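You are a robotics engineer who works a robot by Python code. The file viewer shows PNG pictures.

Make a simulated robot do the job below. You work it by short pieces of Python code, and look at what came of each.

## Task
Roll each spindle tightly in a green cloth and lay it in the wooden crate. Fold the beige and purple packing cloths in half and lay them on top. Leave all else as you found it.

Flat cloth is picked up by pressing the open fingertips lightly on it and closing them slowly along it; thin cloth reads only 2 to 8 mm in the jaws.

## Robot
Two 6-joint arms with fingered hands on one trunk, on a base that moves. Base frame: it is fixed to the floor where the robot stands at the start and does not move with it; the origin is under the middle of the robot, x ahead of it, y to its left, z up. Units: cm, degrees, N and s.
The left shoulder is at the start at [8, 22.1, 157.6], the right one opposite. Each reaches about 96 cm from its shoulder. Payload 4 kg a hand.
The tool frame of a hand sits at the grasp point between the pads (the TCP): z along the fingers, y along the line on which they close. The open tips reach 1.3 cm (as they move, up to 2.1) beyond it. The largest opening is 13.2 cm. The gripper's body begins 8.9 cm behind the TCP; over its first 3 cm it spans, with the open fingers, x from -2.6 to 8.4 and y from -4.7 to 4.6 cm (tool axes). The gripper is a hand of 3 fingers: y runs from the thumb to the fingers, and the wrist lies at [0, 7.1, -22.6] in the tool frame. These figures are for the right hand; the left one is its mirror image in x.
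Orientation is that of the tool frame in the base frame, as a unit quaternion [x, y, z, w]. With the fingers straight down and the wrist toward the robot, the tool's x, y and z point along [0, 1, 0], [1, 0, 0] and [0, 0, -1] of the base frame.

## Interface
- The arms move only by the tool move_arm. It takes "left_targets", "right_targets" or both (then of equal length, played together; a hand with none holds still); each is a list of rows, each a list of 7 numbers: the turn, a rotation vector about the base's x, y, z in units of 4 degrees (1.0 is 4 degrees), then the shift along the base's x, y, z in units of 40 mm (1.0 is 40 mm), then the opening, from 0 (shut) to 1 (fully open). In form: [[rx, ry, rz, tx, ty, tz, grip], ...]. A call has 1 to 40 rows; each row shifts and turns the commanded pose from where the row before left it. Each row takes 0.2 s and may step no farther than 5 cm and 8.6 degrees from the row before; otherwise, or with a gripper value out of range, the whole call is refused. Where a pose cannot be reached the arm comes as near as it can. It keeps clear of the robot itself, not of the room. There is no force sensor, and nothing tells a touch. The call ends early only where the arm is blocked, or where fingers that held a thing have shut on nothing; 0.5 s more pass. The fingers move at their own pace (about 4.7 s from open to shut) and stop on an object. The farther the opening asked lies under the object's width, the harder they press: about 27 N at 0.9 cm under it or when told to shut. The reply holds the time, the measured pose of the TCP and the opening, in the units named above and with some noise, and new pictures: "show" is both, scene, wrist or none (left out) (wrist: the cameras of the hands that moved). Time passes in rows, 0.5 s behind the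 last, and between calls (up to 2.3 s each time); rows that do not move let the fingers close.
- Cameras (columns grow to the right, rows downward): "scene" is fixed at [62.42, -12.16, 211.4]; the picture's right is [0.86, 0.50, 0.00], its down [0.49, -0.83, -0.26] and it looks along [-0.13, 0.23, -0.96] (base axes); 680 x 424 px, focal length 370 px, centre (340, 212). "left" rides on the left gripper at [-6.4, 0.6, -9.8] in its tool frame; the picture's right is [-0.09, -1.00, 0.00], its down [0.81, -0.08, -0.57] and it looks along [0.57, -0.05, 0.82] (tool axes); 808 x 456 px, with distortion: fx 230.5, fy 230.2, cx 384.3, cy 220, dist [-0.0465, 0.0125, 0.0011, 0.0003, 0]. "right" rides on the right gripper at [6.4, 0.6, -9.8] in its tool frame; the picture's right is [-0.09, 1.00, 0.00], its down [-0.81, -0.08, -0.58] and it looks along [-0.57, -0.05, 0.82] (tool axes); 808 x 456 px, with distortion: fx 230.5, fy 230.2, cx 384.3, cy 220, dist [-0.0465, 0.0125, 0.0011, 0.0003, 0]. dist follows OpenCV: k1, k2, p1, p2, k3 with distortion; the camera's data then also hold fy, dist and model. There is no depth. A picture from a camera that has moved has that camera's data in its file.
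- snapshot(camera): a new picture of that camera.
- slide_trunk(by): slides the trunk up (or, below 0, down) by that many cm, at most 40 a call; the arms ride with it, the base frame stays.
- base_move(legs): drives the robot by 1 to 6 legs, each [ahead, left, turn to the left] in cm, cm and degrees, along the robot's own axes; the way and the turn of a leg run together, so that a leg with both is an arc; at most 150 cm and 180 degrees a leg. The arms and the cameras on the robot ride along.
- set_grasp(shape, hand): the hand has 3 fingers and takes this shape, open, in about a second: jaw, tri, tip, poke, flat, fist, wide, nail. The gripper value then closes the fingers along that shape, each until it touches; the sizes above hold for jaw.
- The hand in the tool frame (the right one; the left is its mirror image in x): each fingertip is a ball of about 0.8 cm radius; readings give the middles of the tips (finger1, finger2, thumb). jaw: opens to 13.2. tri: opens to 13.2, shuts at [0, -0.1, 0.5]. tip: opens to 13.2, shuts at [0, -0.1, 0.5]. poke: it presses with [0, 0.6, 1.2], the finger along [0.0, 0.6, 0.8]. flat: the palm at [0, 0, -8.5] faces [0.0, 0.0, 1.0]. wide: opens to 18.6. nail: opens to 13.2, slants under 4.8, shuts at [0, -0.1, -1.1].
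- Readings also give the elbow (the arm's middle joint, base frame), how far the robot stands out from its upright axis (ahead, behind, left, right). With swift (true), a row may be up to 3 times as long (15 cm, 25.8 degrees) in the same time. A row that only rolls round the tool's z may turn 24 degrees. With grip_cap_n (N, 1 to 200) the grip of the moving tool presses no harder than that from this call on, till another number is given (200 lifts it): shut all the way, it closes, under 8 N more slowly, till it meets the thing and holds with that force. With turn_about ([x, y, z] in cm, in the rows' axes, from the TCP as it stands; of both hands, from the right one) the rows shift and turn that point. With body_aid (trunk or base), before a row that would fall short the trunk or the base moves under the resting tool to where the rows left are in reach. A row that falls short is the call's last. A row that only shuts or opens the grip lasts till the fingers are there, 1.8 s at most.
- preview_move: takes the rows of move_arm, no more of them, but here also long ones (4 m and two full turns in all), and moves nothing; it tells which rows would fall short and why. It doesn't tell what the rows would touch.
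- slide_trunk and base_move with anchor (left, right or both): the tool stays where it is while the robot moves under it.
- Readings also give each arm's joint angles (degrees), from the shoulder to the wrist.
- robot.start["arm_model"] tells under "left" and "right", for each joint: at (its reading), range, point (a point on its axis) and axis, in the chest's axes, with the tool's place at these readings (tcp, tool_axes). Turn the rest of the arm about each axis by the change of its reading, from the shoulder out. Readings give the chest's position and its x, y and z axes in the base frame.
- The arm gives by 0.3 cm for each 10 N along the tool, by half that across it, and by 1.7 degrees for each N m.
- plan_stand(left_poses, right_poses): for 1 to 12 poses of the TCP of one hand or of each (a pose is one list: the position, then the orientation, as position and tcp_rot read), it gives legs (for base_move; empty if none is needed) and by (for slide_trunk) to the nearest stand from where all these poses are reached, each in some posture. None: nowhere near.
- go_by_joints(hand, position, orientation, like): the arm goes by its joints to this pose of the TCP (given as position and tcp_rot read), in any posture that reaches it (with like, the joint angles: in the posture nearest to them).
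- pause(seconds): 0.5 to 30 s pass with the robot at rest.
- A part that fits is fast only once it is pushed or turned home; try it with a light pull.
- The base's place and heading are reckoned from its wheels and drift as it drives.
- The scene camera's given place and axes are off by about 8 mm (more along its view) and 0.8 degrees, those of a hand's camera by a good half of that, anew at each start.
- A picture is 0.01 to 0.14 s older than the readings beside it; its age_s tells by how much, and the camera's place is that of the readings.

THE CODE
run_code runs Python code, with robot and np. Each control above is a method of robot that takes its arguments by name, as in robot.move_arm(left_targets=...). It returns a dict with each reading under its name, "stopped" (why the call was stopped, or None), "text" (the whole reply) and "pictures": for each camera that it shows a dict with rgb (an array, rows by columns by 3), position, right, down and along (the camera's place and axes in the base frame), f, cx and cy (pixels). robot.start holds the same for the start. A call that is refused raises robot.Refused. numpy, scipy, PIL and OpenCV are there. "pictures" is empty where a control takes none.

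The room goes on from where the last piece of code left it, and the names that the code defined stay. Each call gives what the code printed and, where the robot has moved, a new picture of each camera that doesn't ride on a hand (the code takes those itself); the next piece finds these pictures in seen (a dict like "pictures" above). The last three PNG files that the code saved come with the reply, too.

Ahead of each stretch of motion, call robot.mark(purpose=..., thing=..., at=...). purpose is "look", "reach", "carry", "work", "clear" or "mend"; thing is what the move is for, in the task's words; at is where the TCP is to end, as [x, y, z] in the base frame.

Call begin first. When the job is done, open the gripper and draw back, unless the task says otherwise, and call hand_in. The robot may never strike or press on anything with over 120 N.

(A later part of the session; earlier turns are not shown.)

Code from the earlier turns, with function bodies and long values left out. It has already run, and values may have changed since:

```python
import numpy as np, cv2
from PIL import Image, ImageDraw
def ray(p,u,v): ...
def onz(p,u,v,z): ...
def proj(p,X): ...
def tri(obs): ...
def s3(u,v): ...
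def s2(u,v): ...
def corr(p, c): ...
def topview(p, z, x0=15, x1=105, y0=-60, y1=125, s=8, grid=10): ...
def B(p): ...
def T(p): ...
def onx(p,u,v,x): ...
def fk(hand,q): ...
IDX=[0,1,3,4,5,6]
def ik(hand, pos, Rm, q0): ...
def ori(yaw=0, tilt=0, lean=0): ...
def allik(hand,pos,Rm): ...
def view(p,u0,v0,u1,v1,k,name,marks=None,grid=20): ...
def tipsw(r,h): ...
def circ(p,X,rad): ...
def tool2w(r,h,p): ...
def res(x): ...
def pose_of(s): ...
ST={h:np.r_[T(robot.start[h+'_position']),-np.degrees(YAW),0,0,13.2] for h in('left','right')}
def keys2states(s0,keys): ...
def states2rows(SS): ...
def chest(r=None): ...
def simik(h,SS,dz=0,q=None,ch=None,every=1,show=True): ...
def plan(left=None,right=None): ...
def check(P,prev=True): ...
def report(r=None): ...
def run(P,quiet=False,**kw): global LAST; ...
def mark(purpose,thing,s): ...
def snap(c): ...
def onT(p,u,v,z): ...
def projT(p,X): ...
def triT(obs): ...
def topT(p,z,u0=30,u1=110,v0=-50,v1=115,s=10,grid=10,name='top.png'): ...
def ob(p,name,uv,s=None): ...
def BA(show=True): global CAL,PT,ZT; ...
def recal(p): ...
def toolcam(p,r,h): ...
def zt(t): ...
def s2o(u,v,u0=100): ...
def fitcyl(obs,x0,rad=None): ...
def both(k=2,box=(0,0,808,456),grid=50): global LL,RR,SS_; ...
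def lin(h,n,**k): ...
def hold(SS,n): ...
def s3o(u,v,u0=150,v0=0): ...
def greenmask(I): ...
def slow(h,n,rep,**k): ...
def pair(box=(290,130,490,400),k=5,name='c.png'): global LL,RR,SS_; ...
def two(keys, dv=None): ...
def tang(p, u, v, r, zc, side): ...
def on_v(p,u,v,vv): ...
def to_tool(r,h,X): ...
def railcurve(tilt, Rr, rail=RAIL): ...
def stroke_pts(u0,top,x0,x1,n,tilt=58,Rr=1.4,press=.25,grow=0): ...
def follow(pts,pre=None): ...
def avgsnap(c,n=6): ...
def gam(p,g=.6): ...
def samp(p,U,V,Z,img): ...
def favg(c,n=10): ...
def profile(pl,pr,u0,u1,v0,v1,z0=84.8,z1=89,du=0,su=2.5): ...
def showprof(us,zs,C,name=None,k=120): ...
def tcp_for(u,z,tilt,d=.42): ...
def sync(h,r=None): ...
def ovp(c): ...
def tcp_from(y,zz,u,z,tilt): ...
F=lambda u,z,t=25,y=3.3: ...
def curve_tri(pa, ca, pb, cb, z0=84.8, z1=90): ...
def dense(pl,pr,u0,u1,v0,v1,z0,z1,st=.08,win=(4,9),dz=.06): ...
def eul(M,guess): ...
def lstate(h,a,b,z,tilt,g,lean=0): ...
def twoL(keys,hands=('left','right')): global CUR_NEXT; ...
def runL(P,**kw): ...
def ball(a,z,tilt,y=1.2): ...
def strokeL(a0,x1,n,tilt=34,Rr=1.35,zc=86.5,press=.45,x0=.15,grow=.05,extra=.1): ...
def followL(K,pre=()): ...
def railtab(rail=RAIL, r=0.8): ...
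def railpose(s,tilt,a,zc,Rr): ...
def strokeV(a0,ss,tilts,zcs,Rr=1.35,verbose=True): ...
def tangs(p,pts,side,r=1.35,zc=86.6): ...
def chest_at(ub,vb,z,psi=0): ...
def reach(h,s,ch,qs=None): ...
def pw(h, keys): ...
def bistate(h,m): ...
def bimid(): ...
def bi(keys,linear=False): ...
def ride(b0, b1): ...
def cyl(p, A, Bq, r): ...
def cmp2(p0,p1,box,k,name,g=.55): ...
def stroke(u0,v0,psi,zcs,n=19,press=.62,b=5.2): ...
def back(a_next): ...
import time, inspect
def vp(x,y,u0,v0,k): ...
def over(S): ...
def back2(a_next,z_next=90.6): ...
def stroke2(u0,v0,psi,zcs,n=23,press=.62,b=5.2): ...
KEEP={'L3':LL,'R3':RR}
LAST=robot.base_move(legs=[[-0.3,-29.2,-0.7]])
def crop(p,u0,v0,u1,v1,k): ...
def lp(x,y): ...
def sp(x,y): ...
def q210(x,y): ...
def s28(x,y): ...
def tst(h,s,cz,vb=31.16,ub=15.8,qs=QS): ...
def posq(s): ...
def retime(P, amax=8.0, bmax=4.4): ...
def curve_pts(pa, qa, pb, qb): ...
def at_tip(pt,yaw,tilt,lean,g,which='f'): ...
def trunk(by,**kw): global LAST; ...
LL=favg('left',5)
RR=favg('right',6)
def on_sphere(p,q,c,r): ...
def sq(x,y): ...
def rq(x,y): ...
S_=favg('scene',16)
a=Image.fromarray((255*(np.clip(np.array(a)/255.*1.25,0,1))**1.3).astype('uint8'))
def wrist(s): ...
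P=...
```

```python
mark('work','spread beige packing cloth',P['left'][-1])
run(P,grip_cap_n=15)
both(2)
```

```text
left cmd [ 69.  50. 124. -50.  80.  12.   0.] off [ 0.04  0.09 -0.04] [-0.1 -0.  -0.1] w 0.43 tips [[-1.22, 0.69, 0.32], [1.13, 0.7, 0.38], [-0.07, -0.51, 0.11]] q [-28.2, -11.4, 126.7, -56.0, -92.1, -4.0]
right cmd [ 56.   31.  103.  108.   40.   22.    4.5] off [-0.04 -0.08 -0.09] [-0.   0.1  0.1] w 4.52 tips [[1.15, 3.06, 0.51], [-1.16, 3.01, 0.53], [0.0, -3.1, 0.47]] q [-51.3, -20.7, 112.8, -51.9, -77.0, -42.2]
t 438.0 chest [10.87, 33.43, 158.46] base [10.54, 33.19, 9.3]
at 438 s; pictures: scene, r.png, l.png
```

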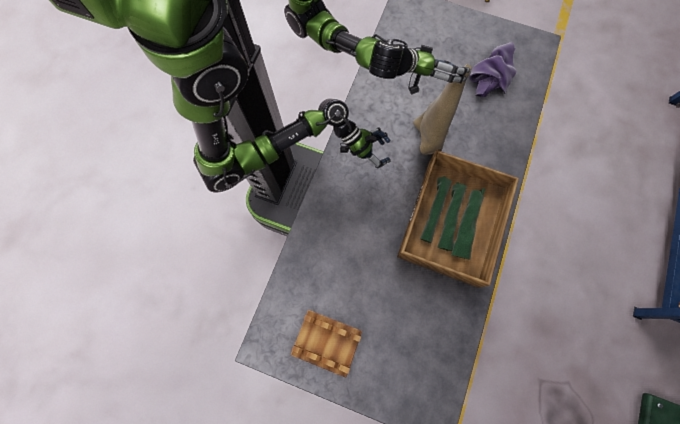

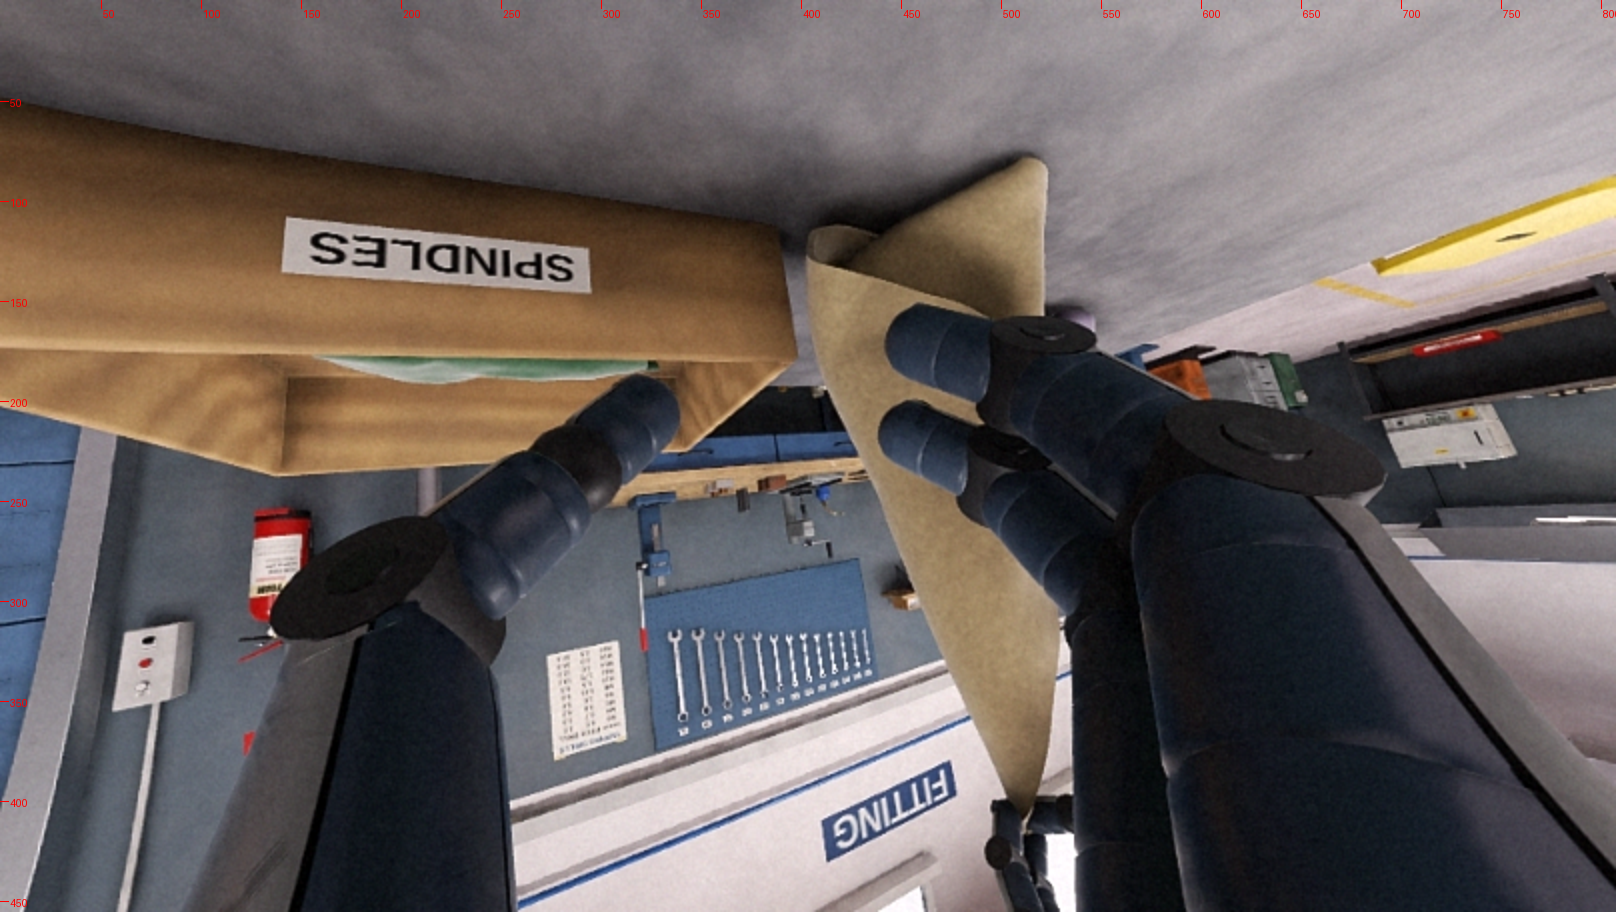

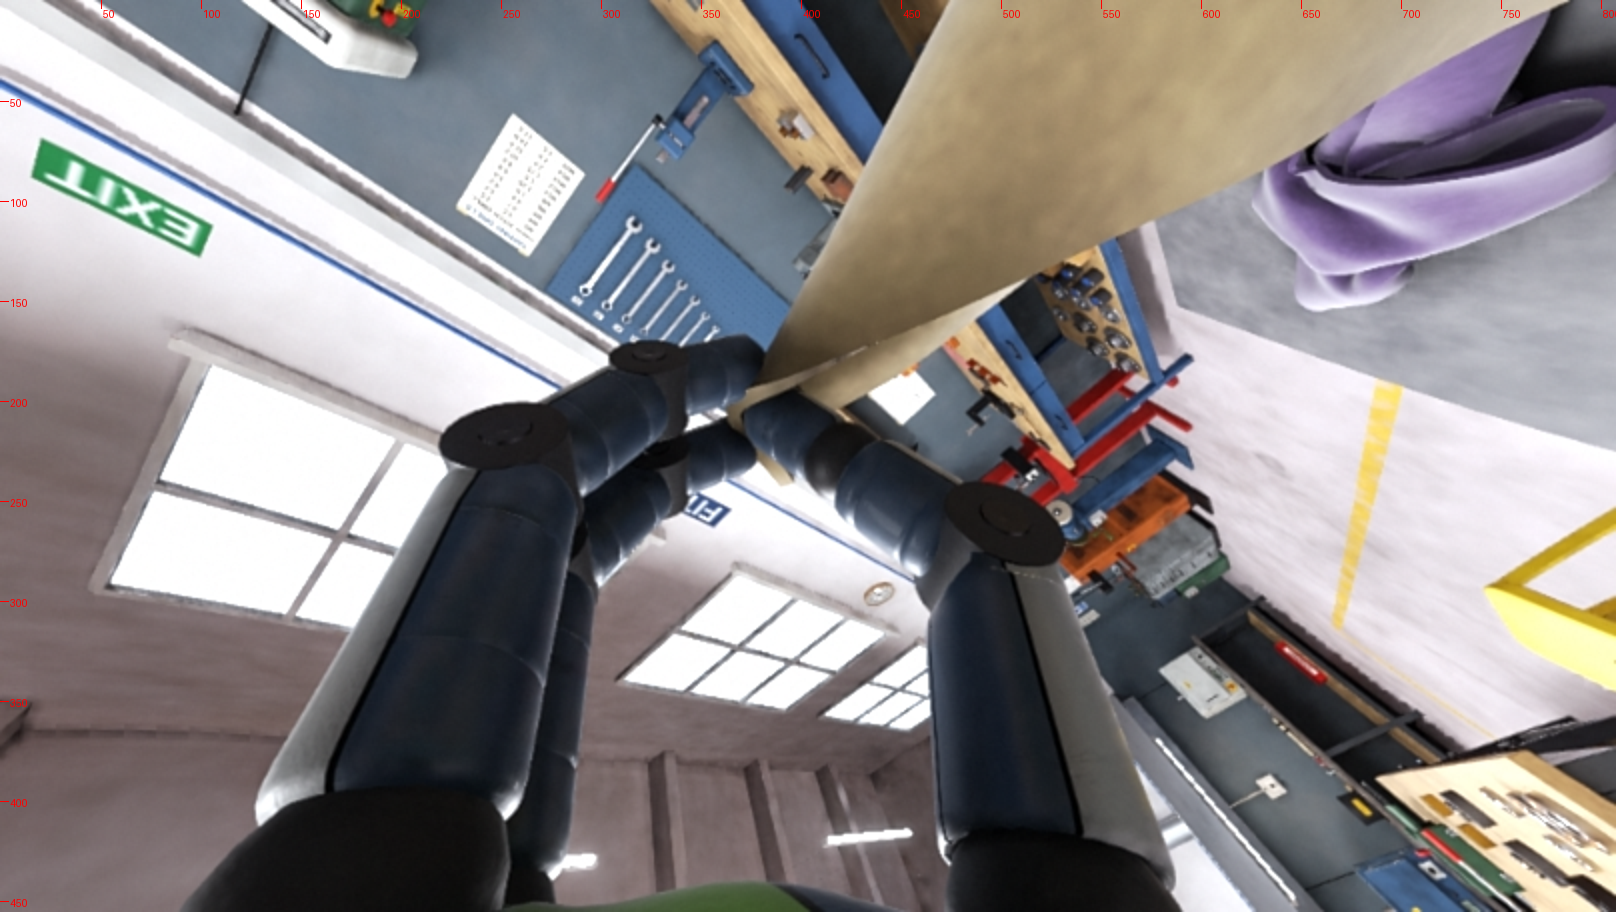

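```python
S_=favg('scene',12);KEEP['H2']=(LL,RR,S_)
a=view(S_,400,55,480,165,11,None,grid=10);b=view(favg('right',4),390,60,560,420,3,None,grid=20)
I=Image.new('RGB',(a.width+b.width,a.height));I.paste(a,(0,0));I.paste(b,(a.width,0));I=Image.fromarray((255*(np.array(I)/255.)**.8).astype('uint8'));I.save('c.png')
print(T(RR['position']),T(LL['position']))
```

```text
[ 47.52698578  26.31885116 105.21640007] [ 59.82650441  43.86220217 121.01095881]
at 439 s; pictures: c.png
```

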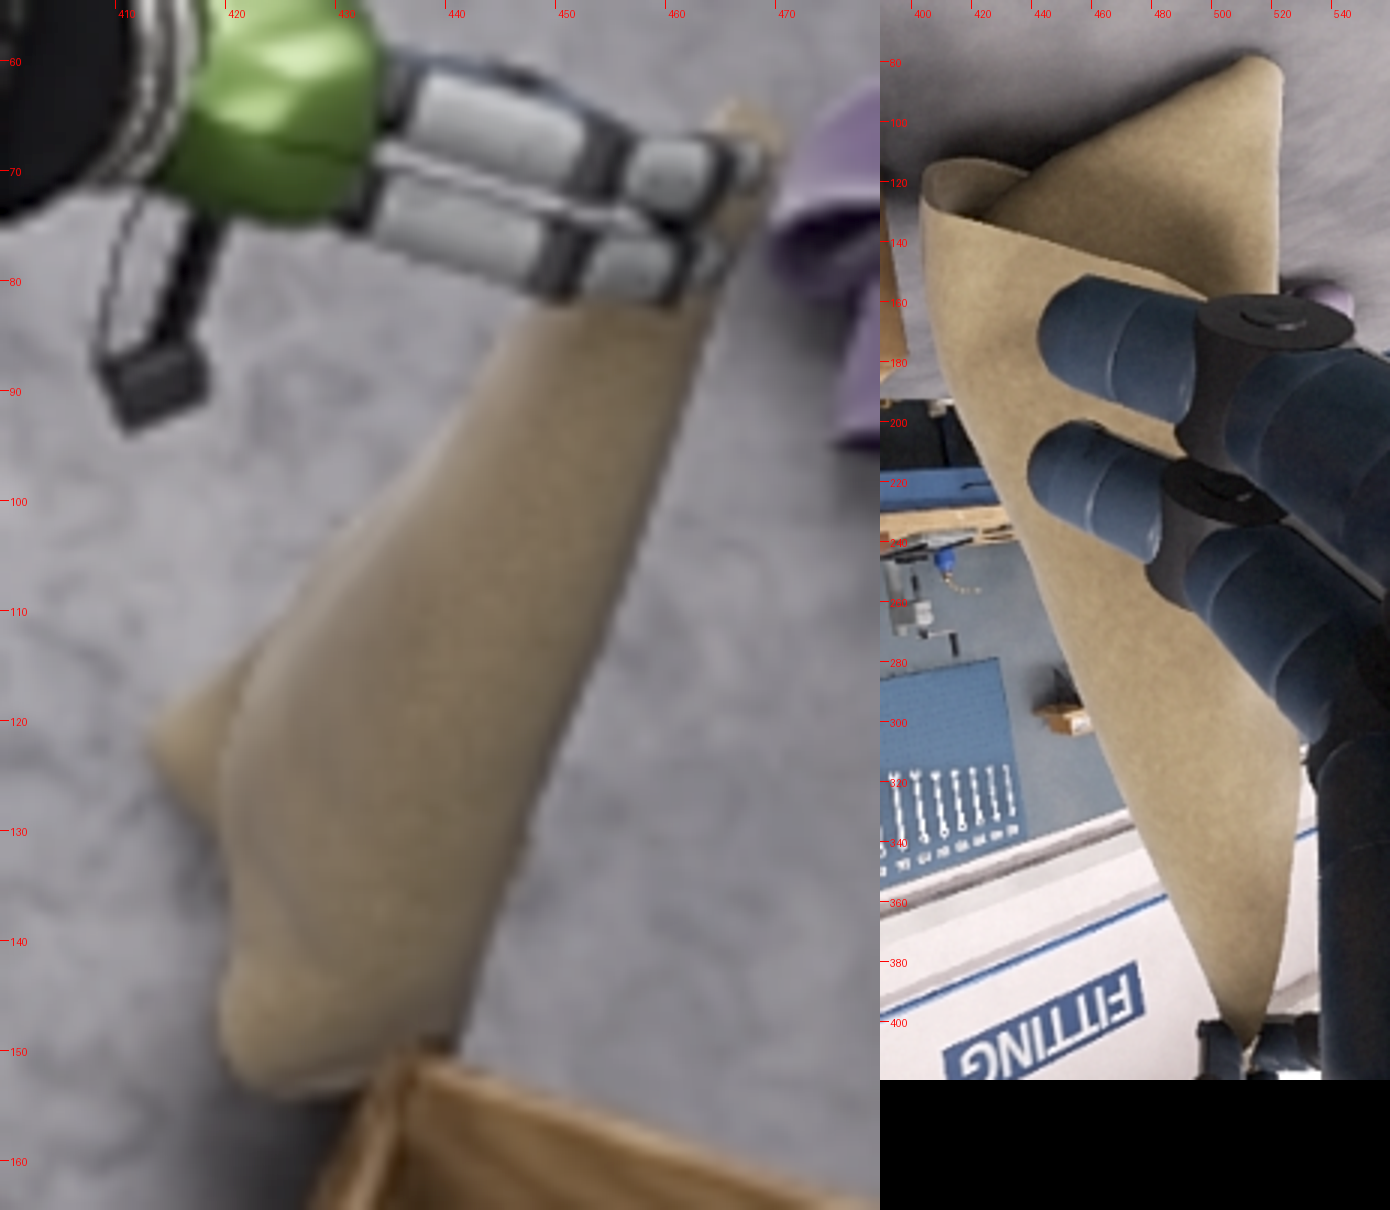

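```python
print(T(LAST['left_elbow']),T(LAST['right_elbow']))
for s in ([55,42,101,95,45,10],[55,48,101,95,45,5],[57,52,100,100,45,0],[58,56,100,110,35,-10],[60,60,100,140,10,-25]):
    P=retime(plan(right=[(8,np.r_[s,0,0][:7]+[0,0,0,0,0,0,6])]));print(s,wrist(P['right'][-1]));check(P)
```

```text
[ 20.24012615  55.24379869 121.        ] [ 17.98397051   1.75408228 122.1       ]
[55, 42, 101, 95, 45, 10] [ 38.   45.  117.2]
right 8 rows, max turn 3.2, max shift 2.1
right ik err max 0.00 at 1 min [ -68.  -20.   89.  -54. -103.  -43.] max [-51.   1. 112. -52. -77. -20.] step [3. 4. 5. 1. 5. 4.] end [ -68.    1.   89.  -54. -103.  -20.]
every row is in reach
right fingertips at the last pose, as now bent (base frame): [[46.3, 52.7, 99.9], [48.0, 53.1, 101.6], [49.1, 47.1, 100.4]]
[55, 48, 101, 95, 45, 5] [ 38.2  53.1 116.9]
right 8 rows, max turn 3.9, max shift 3.1
right ik err max 0.00 at 7 min [ -71.  -20.   73.  -55. -108.  -43.] max [-51.  13. 112. -52. -77. -16.] step [4. 6. 8. 1. 7. 5.] end [ -71.   13.   73.  -54. -108.  -16.]
right hand would fall short: row 5, 6, 7, 8 (row 5: the arm would meet the other arm; short by 1.1 cm and 1.0 degrees; no clear posture reaches the last pose from here; it does with the base 0.0 cm ahead and 10.0 to the left; it does with the tool turned by [10.0, -8.0, 7.0] degrees about the base axes; with body_aid the robot looks for a place from which the rows are in reach)
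right fingertips at the last pose, as now bent (base frame): [[45.6, 58.7, 99.7], [47.2, 59.1, 101.4], [48.0, 52.9, 100.6]]
[57, 52, 100, 100, 45, 0] [ 40.1  59.  115.1]
right 8 rows, max turn 4.3, max shift 3.9
right ik err max 0.00 at 2 min [ -71.  -20.   51.  -58. -107.  -43.] max [-51.  26. 112. -52. -77. -13.] step [ 5.  8. 12.  2.  7.  5.] end [ -71.   26.   51.  -55. -107.  -13.]
right hand would fall short: row 7, 8 (row 7: the arm would meet the other arm; short by 2.4 cm and 3.0 degrees; no clear posture reaches the last pose from here; it does with the base 0.0 cm ahead and 10.0 to the left; it does with the tool turned by [10.0, 4.0, 10.0] degrees about the base axes; with body_aid the robot looks for a place from which the rows are in reach)
right fingertips at the last pose, as now bent (base frame): [[47.0, 62.8, 98.4], [48.6, 63.3, 100.0], [49.4, 57.2, 100.0]]
[58, 56, 100, 110, 35, -10] [ 43.9  66.5 115.9]
right 9 rows, max turn 5.1, max shift 4.0
right ik err max 1.21 at 9 min [ -70.  -20.   12.  -58. -108.  -43.] max [-51.  49. 112. -52. -77. -16.] step [ 4. 16. 30.  3.  7. 11.] end [ -70.   49.   12.  -52. -101.  -16.]
right hand would fall short: row 4, 5, 6, 7, 8, 9 (row 4: the arm would meet the other arm; short by 0.4 cm and 0.0 degrees; no clear posture reaches the last pose from here; it does with the base 0.0 cm ahead and 10.0 to the left; it does with the tool turned by [23.0, -9.0, 17.0] degrees about the base axes; with body_aid the robot looks for a place from which the rows are in reach)
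right fingertips at the last pose, as now bent (base frame): [[47.0, 66.3, 97.9], [48.8, 67.4, 99.1], [49.9, 61.4, 100.6]]
[60, 60, 100, 140, 10, -25] [ 51.4  73.7 117.3]
right 10 rows, max turn 7.7, max shift 3.6
right ik err max 5.47 at 10 min [ -66.  -20.   12.  -57. -104.  -64.] max [-51.  53. 112. -52. -77. -43.] step [ 4. 14. 24.  2.  8.  5.] end [-66.  53.  12. -54. -87. -64.]
right hand would fall short: row 4, 5, 6, 7, 8, 9, 10 (row 4: the arm would meet the other arm; short by 3.6 cm and 8.0 degrees; the last pose is in reach with the trunk moved by -25.0 cm; with body_aid the robot looks for a place from which the rows are in reach)
right fingertips at the last pose, as now bent (base frame): [[47.0, 68.7, 98.5], [48.4, 70.6, 98.0], [52.5, 66.8, 100.8]]
at 439 s; pictures: scene
```

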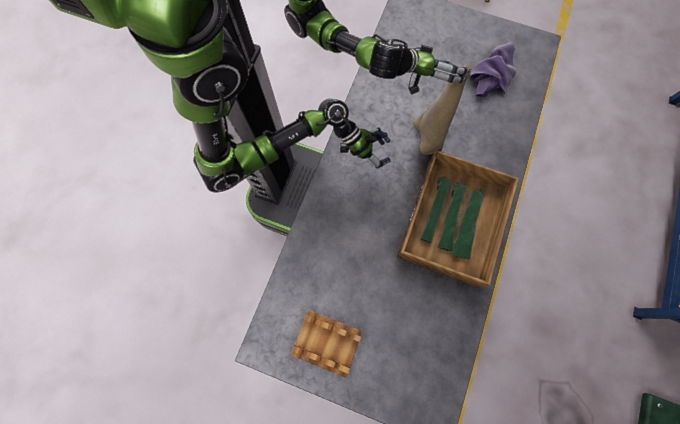

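```python
for s in ([55,46,99.5,92,60,15],[55,49,99.5,92,62,12],[55,52,99,92,65,5]):
    P=retime(plan(right=[(9,np.r_[s,7])]));print(s,wrist(P['right'][-1]));check(P)
```

```text
[55, 46, 99.5, 92, 60, 15] [ 34.4  47.  111.1]
right 9 rows, max turn 3.7, max shift 2.6
right ik err max 0.00 at 6 min [-74. -20.  75. -62. -96. -43.] max [-51.   4. 112. -52. -77.   0.] step [4. 4. 6. 2. 4. 7.] end [-74.   4.  75. -62. -96.   0.]
every row is in reach
right fingertips at the last pose, as now bent (base frame): [[45.8, 56.7, 98.5], [47.0, 56.9, 100.5], [48.7, 51.1, 98.9]]
[55, 49, 99.5, 92, 62, 12] [ 34.1  51.2 110.4]
right 9 rows, max turn 4.2, max shift 3.0
right ik err max 0.00 at 2 min [-76. -20.  65. -63. -99. -43.] max [-51.  11. 112. -52. -77.   5.] step [5. 5. 8. 2. 4. 7.] end [-76.  11.  65. -63. -99.   5.]
every row is in reach
right fingertips at the last pose, as now bent (base frame): [[45.5, 59.7, 98.3], [46.7, 59.9, 100.5], [48.1, 54.0, 99.0]]
[55, 52, 99, 92, 65, 5] [ 33.9  57.1 108.6]
right 9 rows, max turn 5.2, max shift 3.6
right ik err max 0.00 at 2 min [ -77.  -20.   41.  -63. -104.  -43.] max [-51.  25. 112. -52. -77.  16.] step [ 5.  7. 13.  3.  6.  9.] end [ -77.   25.   41.  -61. -103.   16.]
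every row is in reach
right fingertips at the last pose, as now bent (base frame): [[45.5, 62.8, 97.6], [46.5, 62.9, 99.8], [47.4, 56.9, 98.7]]
at 439 s; pictures: scene
```

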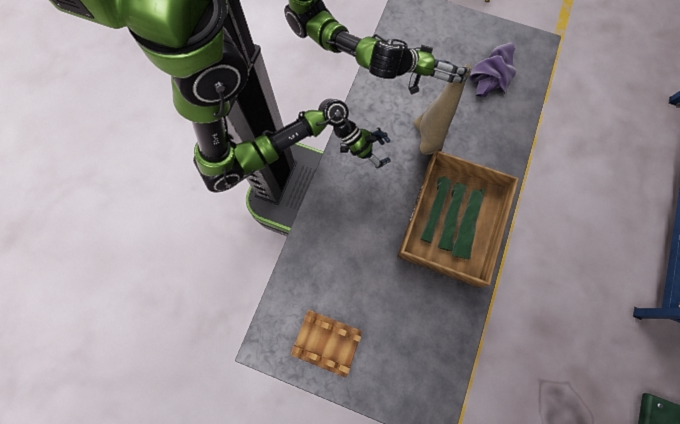

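```python
P=retime(plan(right=[(9,np.r_[55,49,99.5,92,62,12,7])]))
mark('reach','beige packing cloth',[62,53,98])
run(P,grip_cap_n=200)
RR=favg('right',4);KEEP['H3']=RR;view(RR,0,0,808,456,2,'r.png',grid=50)
```

```text
left cmd [ 69.  50. 124. -50.  80.  12.   0.] off [ 0.02  0.14 -0.05] [-0.2  0.1 -0.1] w 0.43 tips [[-1.22, 0.69, 0.32], [1.13, 0.7, 0.38], [-0.07, -0.51, 0.11]] q [-28.2, -11.5, 126.8, -56.1, -92.2, -3.9]
right cmd [55.  49.  99.5 92.  62.  12.   7. ] off [-0.09 -0.   -0.14] [0.  0.4 0.2] w 6.9 tips [[1.13, 4.32, 0.55], [-1.19, 4.28, 0.54], [-0.03, -4.41, 0.43]] q [-76.0, 10.7, 65.3, -62.7, -99.6, 4.4]
t 441.3 chest [10.88, 33.54, 158.46] base [10.54, 33.18, 9.3]
at 441 s; pictures: scene, r.png
```

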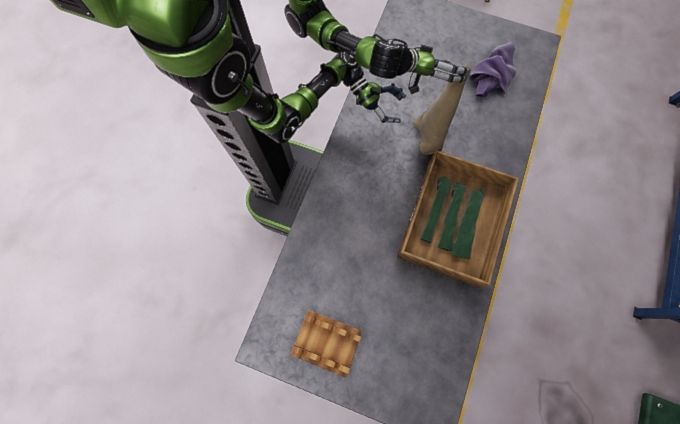

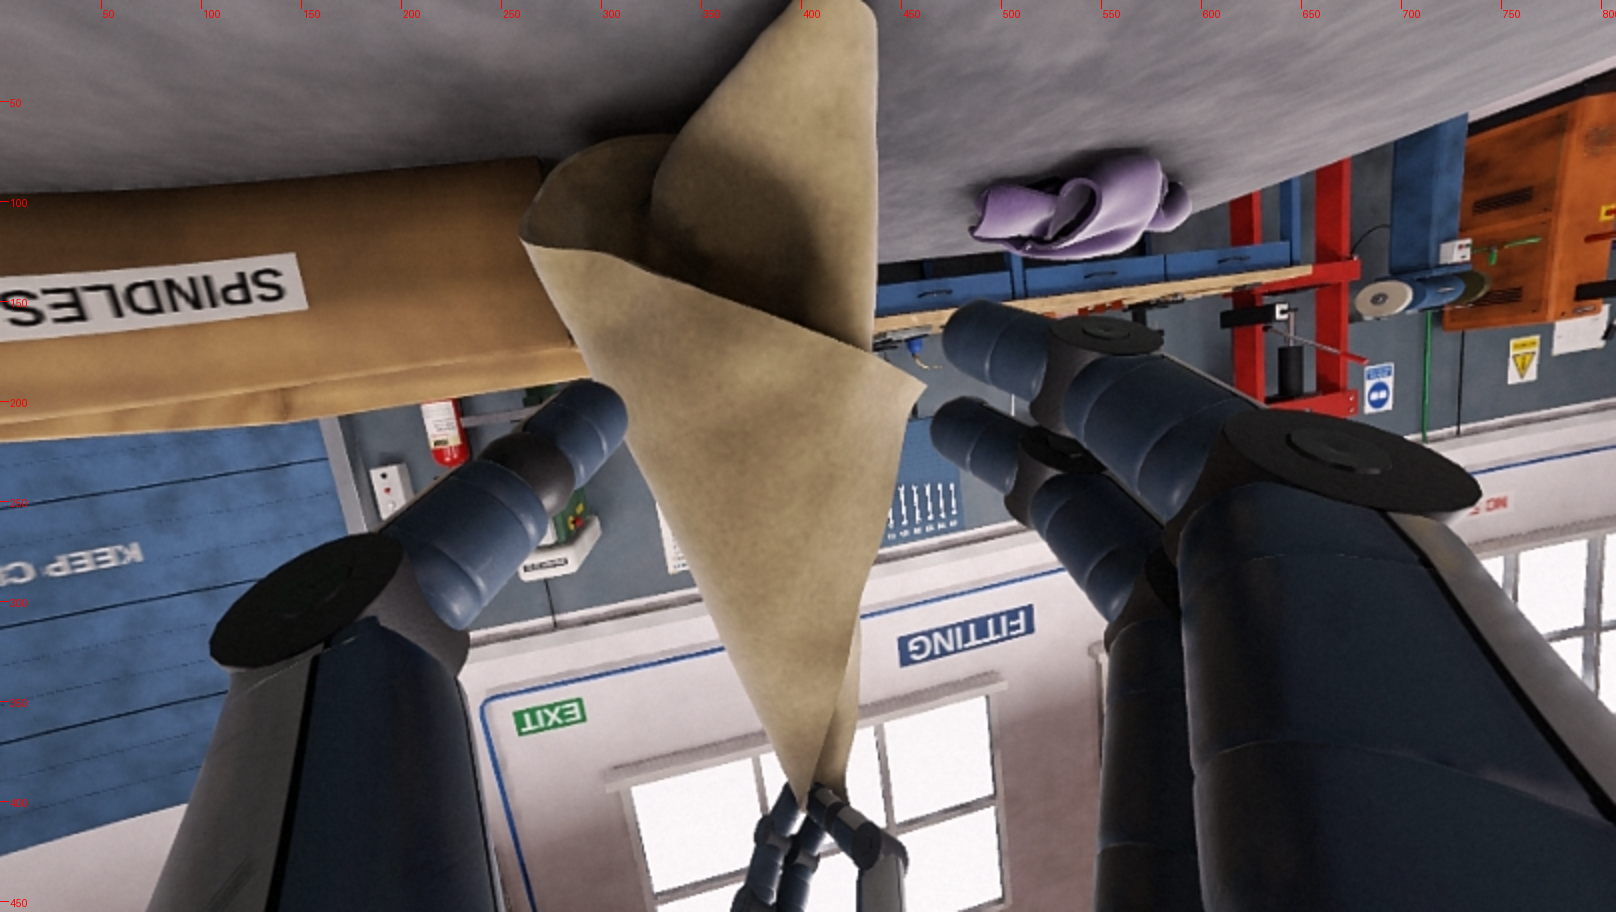

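```python
R3=RR;R2=KEEP['H2'][1]
G=np.array([69.1,50.1,123.8])
def on_sphere2(p,q,c,r):
    o,d=ray(p,*q);o=T(o);d=T(d);d=d/np.linalg.norm(d);b=d@(o-c);D=b*b-((o-c)@(o-c)-r*r)
    return [(o+(-b+s*np.sqrt(D))*d).round(1) for s in(-1,1)] if D>0 else ('closest',np.sqrt(r*r-D).round(1),(o-b*d).round(1))
print(T(R3['position']))
for r in(26,27,28): print(on_sphere2(R3,s2(927,387),G,r))
e2_3=[s2(*q) for q in [(521,238),(600,251),(650,272),(750,309),(870,349),(927,385)]]
e2_2=[s2(*q) for q in [(808,254),(835,266),(880,279),(930,292),(960,301),(985,314)]]
curve_pts(R2,e2_2,R3,e2_3)
print('inner fold tip',triT([(R2,*s2(1033,158)),(R3,*s2(835,-6))]))
o,d=ray(R3,*s2(927,387));o=T(o);d=T(d)
print([(o+d*(u-o[0])/d[0]).round(1) for u in(58,60,62,64,66)])
for q in [(905,420),(888,500),(865,590),(845,680),(820,760)]:
    o,d=ray(R3,*s2(*q));o=T(o);d=T(d);print(q,[(o+d*(u-o[0])/d[0]).round(1) for u in(62,65)])
for q in [(876,50),(876,200),(872,340)]:
    o,d=ray(R3,*s2(*q));o=T(o);d=T(d);print('inner',q,[(o+d*(u-o[0])/d[0]).round(1) for u in(62,65)])
view(R3,380,140,490,330,7,'r.png',grid=20)
```

```text
[45.20380348 47.1443516  98.6223382 ]
[array([61.3, 55.8, 99.7]), array([ 71.1,  61.1, 100.3])]
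[array([58.1, 54.1, 99.5]), array([ 74.3,  62.7, 100.5])]
[array([55.8, 52.8, 99.3]), array([ 76.6,  64. , 100.7])]
[403.8 126.8] (array([67.97, 40.55, 90.24]), [0.32, 0.32]) 0.0
[417.2 132.8] (array([67.05, 41.6 , 91.08]), [0.01, 0.01]) 0.2
[439.8 139.2] (array([66.44, 44.18, 91.98]), [0.0, 0.0]) 1.0
[464.8 145.8] (array([64.85, 46.19, 93.48]), [0.0, 0.0]) 2.0
[479.8 150.2] (array([64.03, 47.43, 94.34]), [0.02, 0.02]) 2.3
[492.2 156.8] (array([63.75, 48.88, 95.15]), [0.02, 0.02]) 2.7
inner fold tip (array([61.67, 54.21, 85.27]), [0.21, 0.21])
[array([58. , 54. , 99.5]), array([60. , 55.1, 99.6]), array([62. , 56.2, 99.7]), array([64. , 57.2, 99.8]), array([ 66. ,  58.3, 100. ])]
(905, 420) [array([ 62. ,  55.1, 100.9]), array([ 65. ,  56.5, 101.3])]
(888, 500) [array([ 62. ,  54. , 103.9]), array([ 65. ,  55.2, 104.8])]
(865, 590) [array([ 62. ,  52.6, 107.4]), array([ 65. ,  53.6, 109. ])]
(845, 680) [array([ 62. ,  51.3, 111.1]), array([ 65. ,  52.1, 113.3])]
(820, 760) [array([ 62. ,  49.8, 114.4]), array([ 65. ,  50.3, 117.2])]
inner (876, 50) [array([62. , 55.7, 87.2]), array([65. , 57.2, 85.2])]
inner (876, 200) [array([62. , 55. , 92.5]), array([65. , 56.4, 91.4])]
inner (872, 340) [array([62. , 54.1, 97.6]), array([65. , 55.4, 97.5])]
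at 441 s; pictures: r.png
```

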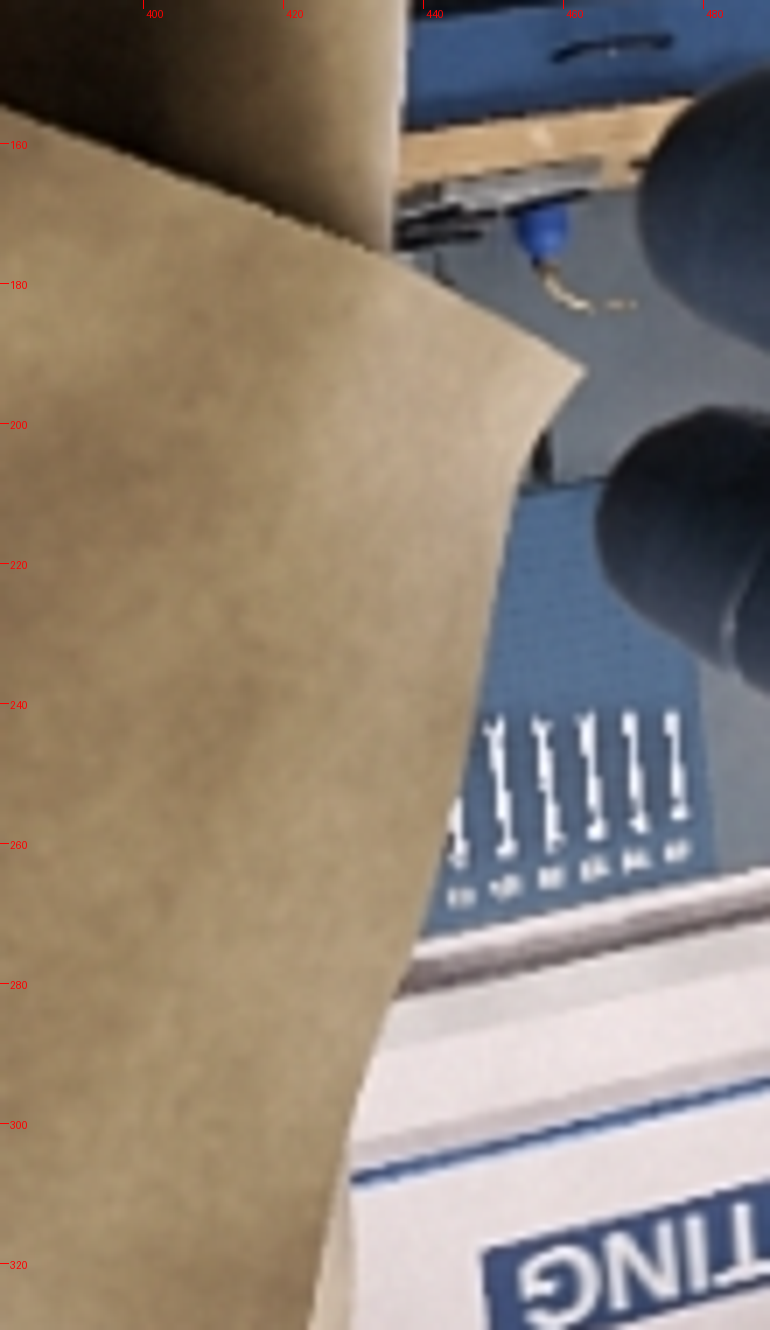

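```python
for s in ([67,48,128,-50,85,45,0],[67,48,128,-40,90,50,0],[67,48,128,-30,95,55,0],[68,49,129,-20,95,60,0]):
    P=retime(plan(left=[(10,np.array(s,float))]));print(s,wrist(P['left'][-1]));check(P)
```

```text
[67, 48, 128, -50, 85, 45, 0] [ 55.3  28.2 133.6]
left 10 rows, max turn 4.9, max shift 0.7
left ik err max 2.89 at 10 min [ -38.  -11.  112.  -75. -115.   -4.] max [-28.   2. 126. -56. -92.  14.] step [2. 3. 3. 3. 5. 3.] end [ -38.    2.  112.  -75. -115.   14.]
left hand would fall short: row 7, 8, 9 (row 7: joint 5 at its end (1 is at the shoulder); short by 0.7 cm and 4.0 degrees; the last pose is in reach with the trunk moved by -50.0 cm; with body_aid the robot looks for a place from which the rows are in reach)
left fingertips at the last pose, as now bent (base frame): [[60.0, 57.3, 127.4], [58.9, 58.3, 129.3], [58.5, 58.1, 127.6]]
[67, 48, 128, -40, 90, 50, 0] [ 56.   27.8 133.4]
left 10 rows, max turn 6.2, max shift 0.7
left ik err max 2.70 at 10 min [ -38.  -11.  110.  -70. -115.   -4.] max [-28.   3. 126. -56. -92.  32.] step [2. 3. 3. 3. 5. 5.] end [ -38.    3.  110.  -70. -115.   32.]
left hand would fall short: row 7, 8, 9 (row 7: joint 5 at its end (1 is at the shoulder); short by 0.7 cm and 5.0 degrees; no clear posture reaches the last pose from here; it does with the base -7.1 cm ahead and -7.1 to the left; it does with the tool turned by [10.0, -6.0, -10.0] degrees about the base axes; with body_aid the robot looks for a place from which the rows are in reach)
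left fingertips at the last pose, as now bent (base frame): [[60.1, 57.4, 127.7], [58.6, 58.4, 129.2], [58.5, 58.1, 127.5]]
[67, 48, 128, -30, 95, 55, 0] [ 56.4  27.5 133.2]
left 10 rows, max turn 7.9, max shift 0.7
left ik err max 1.93 at 10 min [ -39.  -11.  108.  -66. -115.   -4.] max [-28.   6. 126. -56. -92.  49.] step [2. 3. 3. 2. 5. 8.] end [ -39.    6.  108.  -66. -115.   49.]
left hand would fall short: row 7, 8, 9 (row 7: joint 5 at its end (1 is at the shoulder); short by 0.5 cm and 4.0 degrees; no clear posture reaches the last pose from here; it does with the base -10.0 cm ahead and 0.0 to the left; it does with the tool turned by [12.0, -6.0, -7.0] degrees about the base axes; with body_aid the robot looks for a place from which the rows are in reach)
left fingertips at the last pose, as now bent (base frame): [[60.2, 57.5, 128.1], [58.2, 58.5, 129.1], [58.6, 58.0, 127.5]]
[68, 49, 129, -20, 95, 60, 0] [ 58.3  28.2 134.8]
left 11 rows, max turn 7.6, max shift 0.6
left ik err max 1.37 at 11 min [ -36.  -11.  107.  -63. -115.   -4.] max [-28.   9. 126. -56. -92.  58.] step [2. 3. 3. 2. 4. 8.] end [ -36.    9.  107.  -63. -115.   58.]
left hand would fall short: row 8, 9 (row 8: joint 5 at its end (1 is at the shoulder); short by 0.5 cm and 4.0 degrees; no clear posture reaches the last pose from here; it does with the base -10.0 cm ahead and 0.0 to the left; it does with the tool turned by [14.0, -5.0, -4.0] degrees about the base axes; with body_aid the robot looks for a place from which the rows are in reach)
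left fingertips at the last pose, as now bent (base frame): [[61.0, 58.8, 129.3], [58.8, 59.6, 130.0], [59.5, 59.1, 128.5]]
at 441 s; pictures: scene
```

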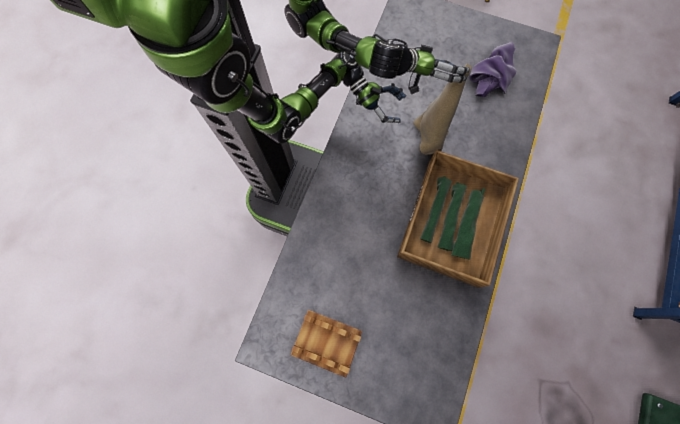

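```python
def allsol(h,s,n=30,cz=None):
    c,A=chest()
    if cz: c=np.r_[c[:2],cz]
    p,M=pose_of(np.r_[s,1][:7]);rng=np.random.default_rng(0);out=[];best=9e9
    for i in range(n):
        q0=[rng.uniform(-80,40),rng.uniform(-10,40),0,rng.uniform(40,120),rng.uniform(-150,150),rng.uniform(-100,100),rng.uniform(-160,160)]
        q,e=ik(h,A.T@(p-c),A.T@M,q0);best=min(best,e)
        if e<.03 and not any(np.abs(q[IDX]-o).max()<5 for o in out): out.append(q[IDX].round())
    return out or round(best,2)
for s in ([62,54,100,-90,65,-15],[60,52,100,-90,70,-15],[60,52,100,-90,70,-25],[59,50,100,-70,75,-20],[59,50,100,-110,60,-20],[59,50,100,90,60,0],[59,50,100,110,70,-5]):
    print(s,wrist(np.r_[s,1]),allsol('right',s))
```

```text
[62, 54, 100, -90, 65, -15] [ 40.5  53.  110. ] [array([-68.,  18.,  54., 104.,  39.,  12.]), array([ -68.,   18.,   54.,  -76.,  -39., -168.])]
[60, 52, 100, -90, 70, -15] [ 37.8  51.  108.1] [array([-71.,  14.,  56.,  96.,  42.,  18.]), array([ -71.,   14.,   56.,  -84.,  -42., -162.])]
[60, 52, 100, -90, 70, -25] [ 37.9  55.1 108. ] [array([-72.,  23.,  42.,  96.,  53.,  22.]), array([ -72.,   23.,   42.,  -83.,  -53., -158.])]
[59, 50, 100, -70, 75, -20] [ 36.9  51.5 108.4] [array([-72.,  14.,  57., -70., -49., 172.]), array([-72.,  14.,  57., 110.,  49.,  -8.])]
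[59, 50, 100, -110, 60, -20] [ 37.4  51.5 109.7] [array([-71.,  14.,  60.,  97.,  51.,  34.]), array([ -71.,   14.,   60.,  -83.,  -51., -147.])]
[59, 50, 100, 90, 60, 0] [ 39.4  57.1 111.3] [array([ -71.,   25.,   46.,  121.,  105., -172.]), array([ -71.,   25.,   46.,  -59., -105.,    8.])]
[59, 50, 100, 110, 70, -5] [ 37.6  58.6 105.2] 1.02
at 441 s; pictures: none, as the robot has not moved
```

```python
qL=np.array(LAST['left_joint angles'],float);qR=np.array(LAST['right_joint angles'],float)
def feas(h,s,q0,cz,m=3):
    c,A=chest();c=np.r_[c[:2],cz];p,M=pose_of(np.r_[s,1][:7]);q,e=ik(h,A.T@(p-c),A.T@M,q0)
    return e<.05 and abs(q[5])<115-m and q[3]>22 and q[3]<145 and abs(q[6])<170,q
t0=time.time();res=[]
for cz in (158.5,150):
  for gu,gv in ((69,50),(66,47),(62,44),(62,36),(69,56)):
    bestL=None
    for hl in (45,38,31,24,17,10):
        for tl in (85,100,112):
            ok,q=feas('left',[gu,gv,125,-50,tl,hl],qL,cz)
            if ok: bestL=(hl,tl);break
        if bestL: break
    if not bestL: print(cz,gu,gv,'no left');continue
    az=np.radians(142+bestL[0]-12);cu,cv=gu+9.5*np.cos(az)+1.2,gv+9.5*np.sin(az)-1.5
    bestR=None
    for hr in (-25,-18,-12,-6,0,6,12):
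        for tr,yr in ((55,90),(65,90),(55,75),(70,75)):
            ok,q=feas('right',[cu,cv,101,yr,tr,hr],qR,cz)
            if ok: bestR=(hr,tr,yr);break
        if bestR: break
    print(cz,gu,gv,'L',bestL,'corner',round(cu,1),round(cv,1),'R',bestR,'theta',None if not bestR else 8+bestL[0]-bestR[0])
print(time.time()-t0)
```

```text
158.5 69 50 L (45, 112) corner 60.7 49.3 R (-12, 55, 90) theta 65
158.5 66 47 L (38, 112) corner 57.9 47.5 R (-12, 70, 75) theta 58
158.5 62 44 L (31, 112) corner 54.2 45.6 R (0, 65, 90) theta 39
158.5 62 36 L (24, 112) corner 54.7 38.7 R (0, 55, 90) theta 32
158.5 69 56 L (45, 100) corner 60.7 55.3 R (0, 55, 90) theta 53
150 69 50 L (45, 112) corner 60.7 49.3 R (0, 65, 90) theta 53
150 66 47 L (38, 112) corner 57.9 47.5 R (6, 55, 90) theta 40
150 62 44 L (31, 112) corner 54.2 45.6 R (12, 55, 90) theta 27
150 62 36 L (24, 112) corner 54.7 38.7 R (6, 65, 90) theta 26
150 69 56 L (45, 100) corner 60.7 55.3 R (-6, 70, 75) theta 59
3.4318249225616455
at 441 s; pictures: none, as the robot has not moved
```

```python
import time
print(ST)
both(2)
view(SS_,0,0,680,424,2,'s.png',grid=50)
```

```text
{'left': array([ 69.,  50., 124., -50.,  80.,  12.,   0.]), 'right': array([55. , 49. , 99.5, 92. , 62. , 12. ,  7. ])}
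at 441 s; pictures: r.png, l.png, s.png
```

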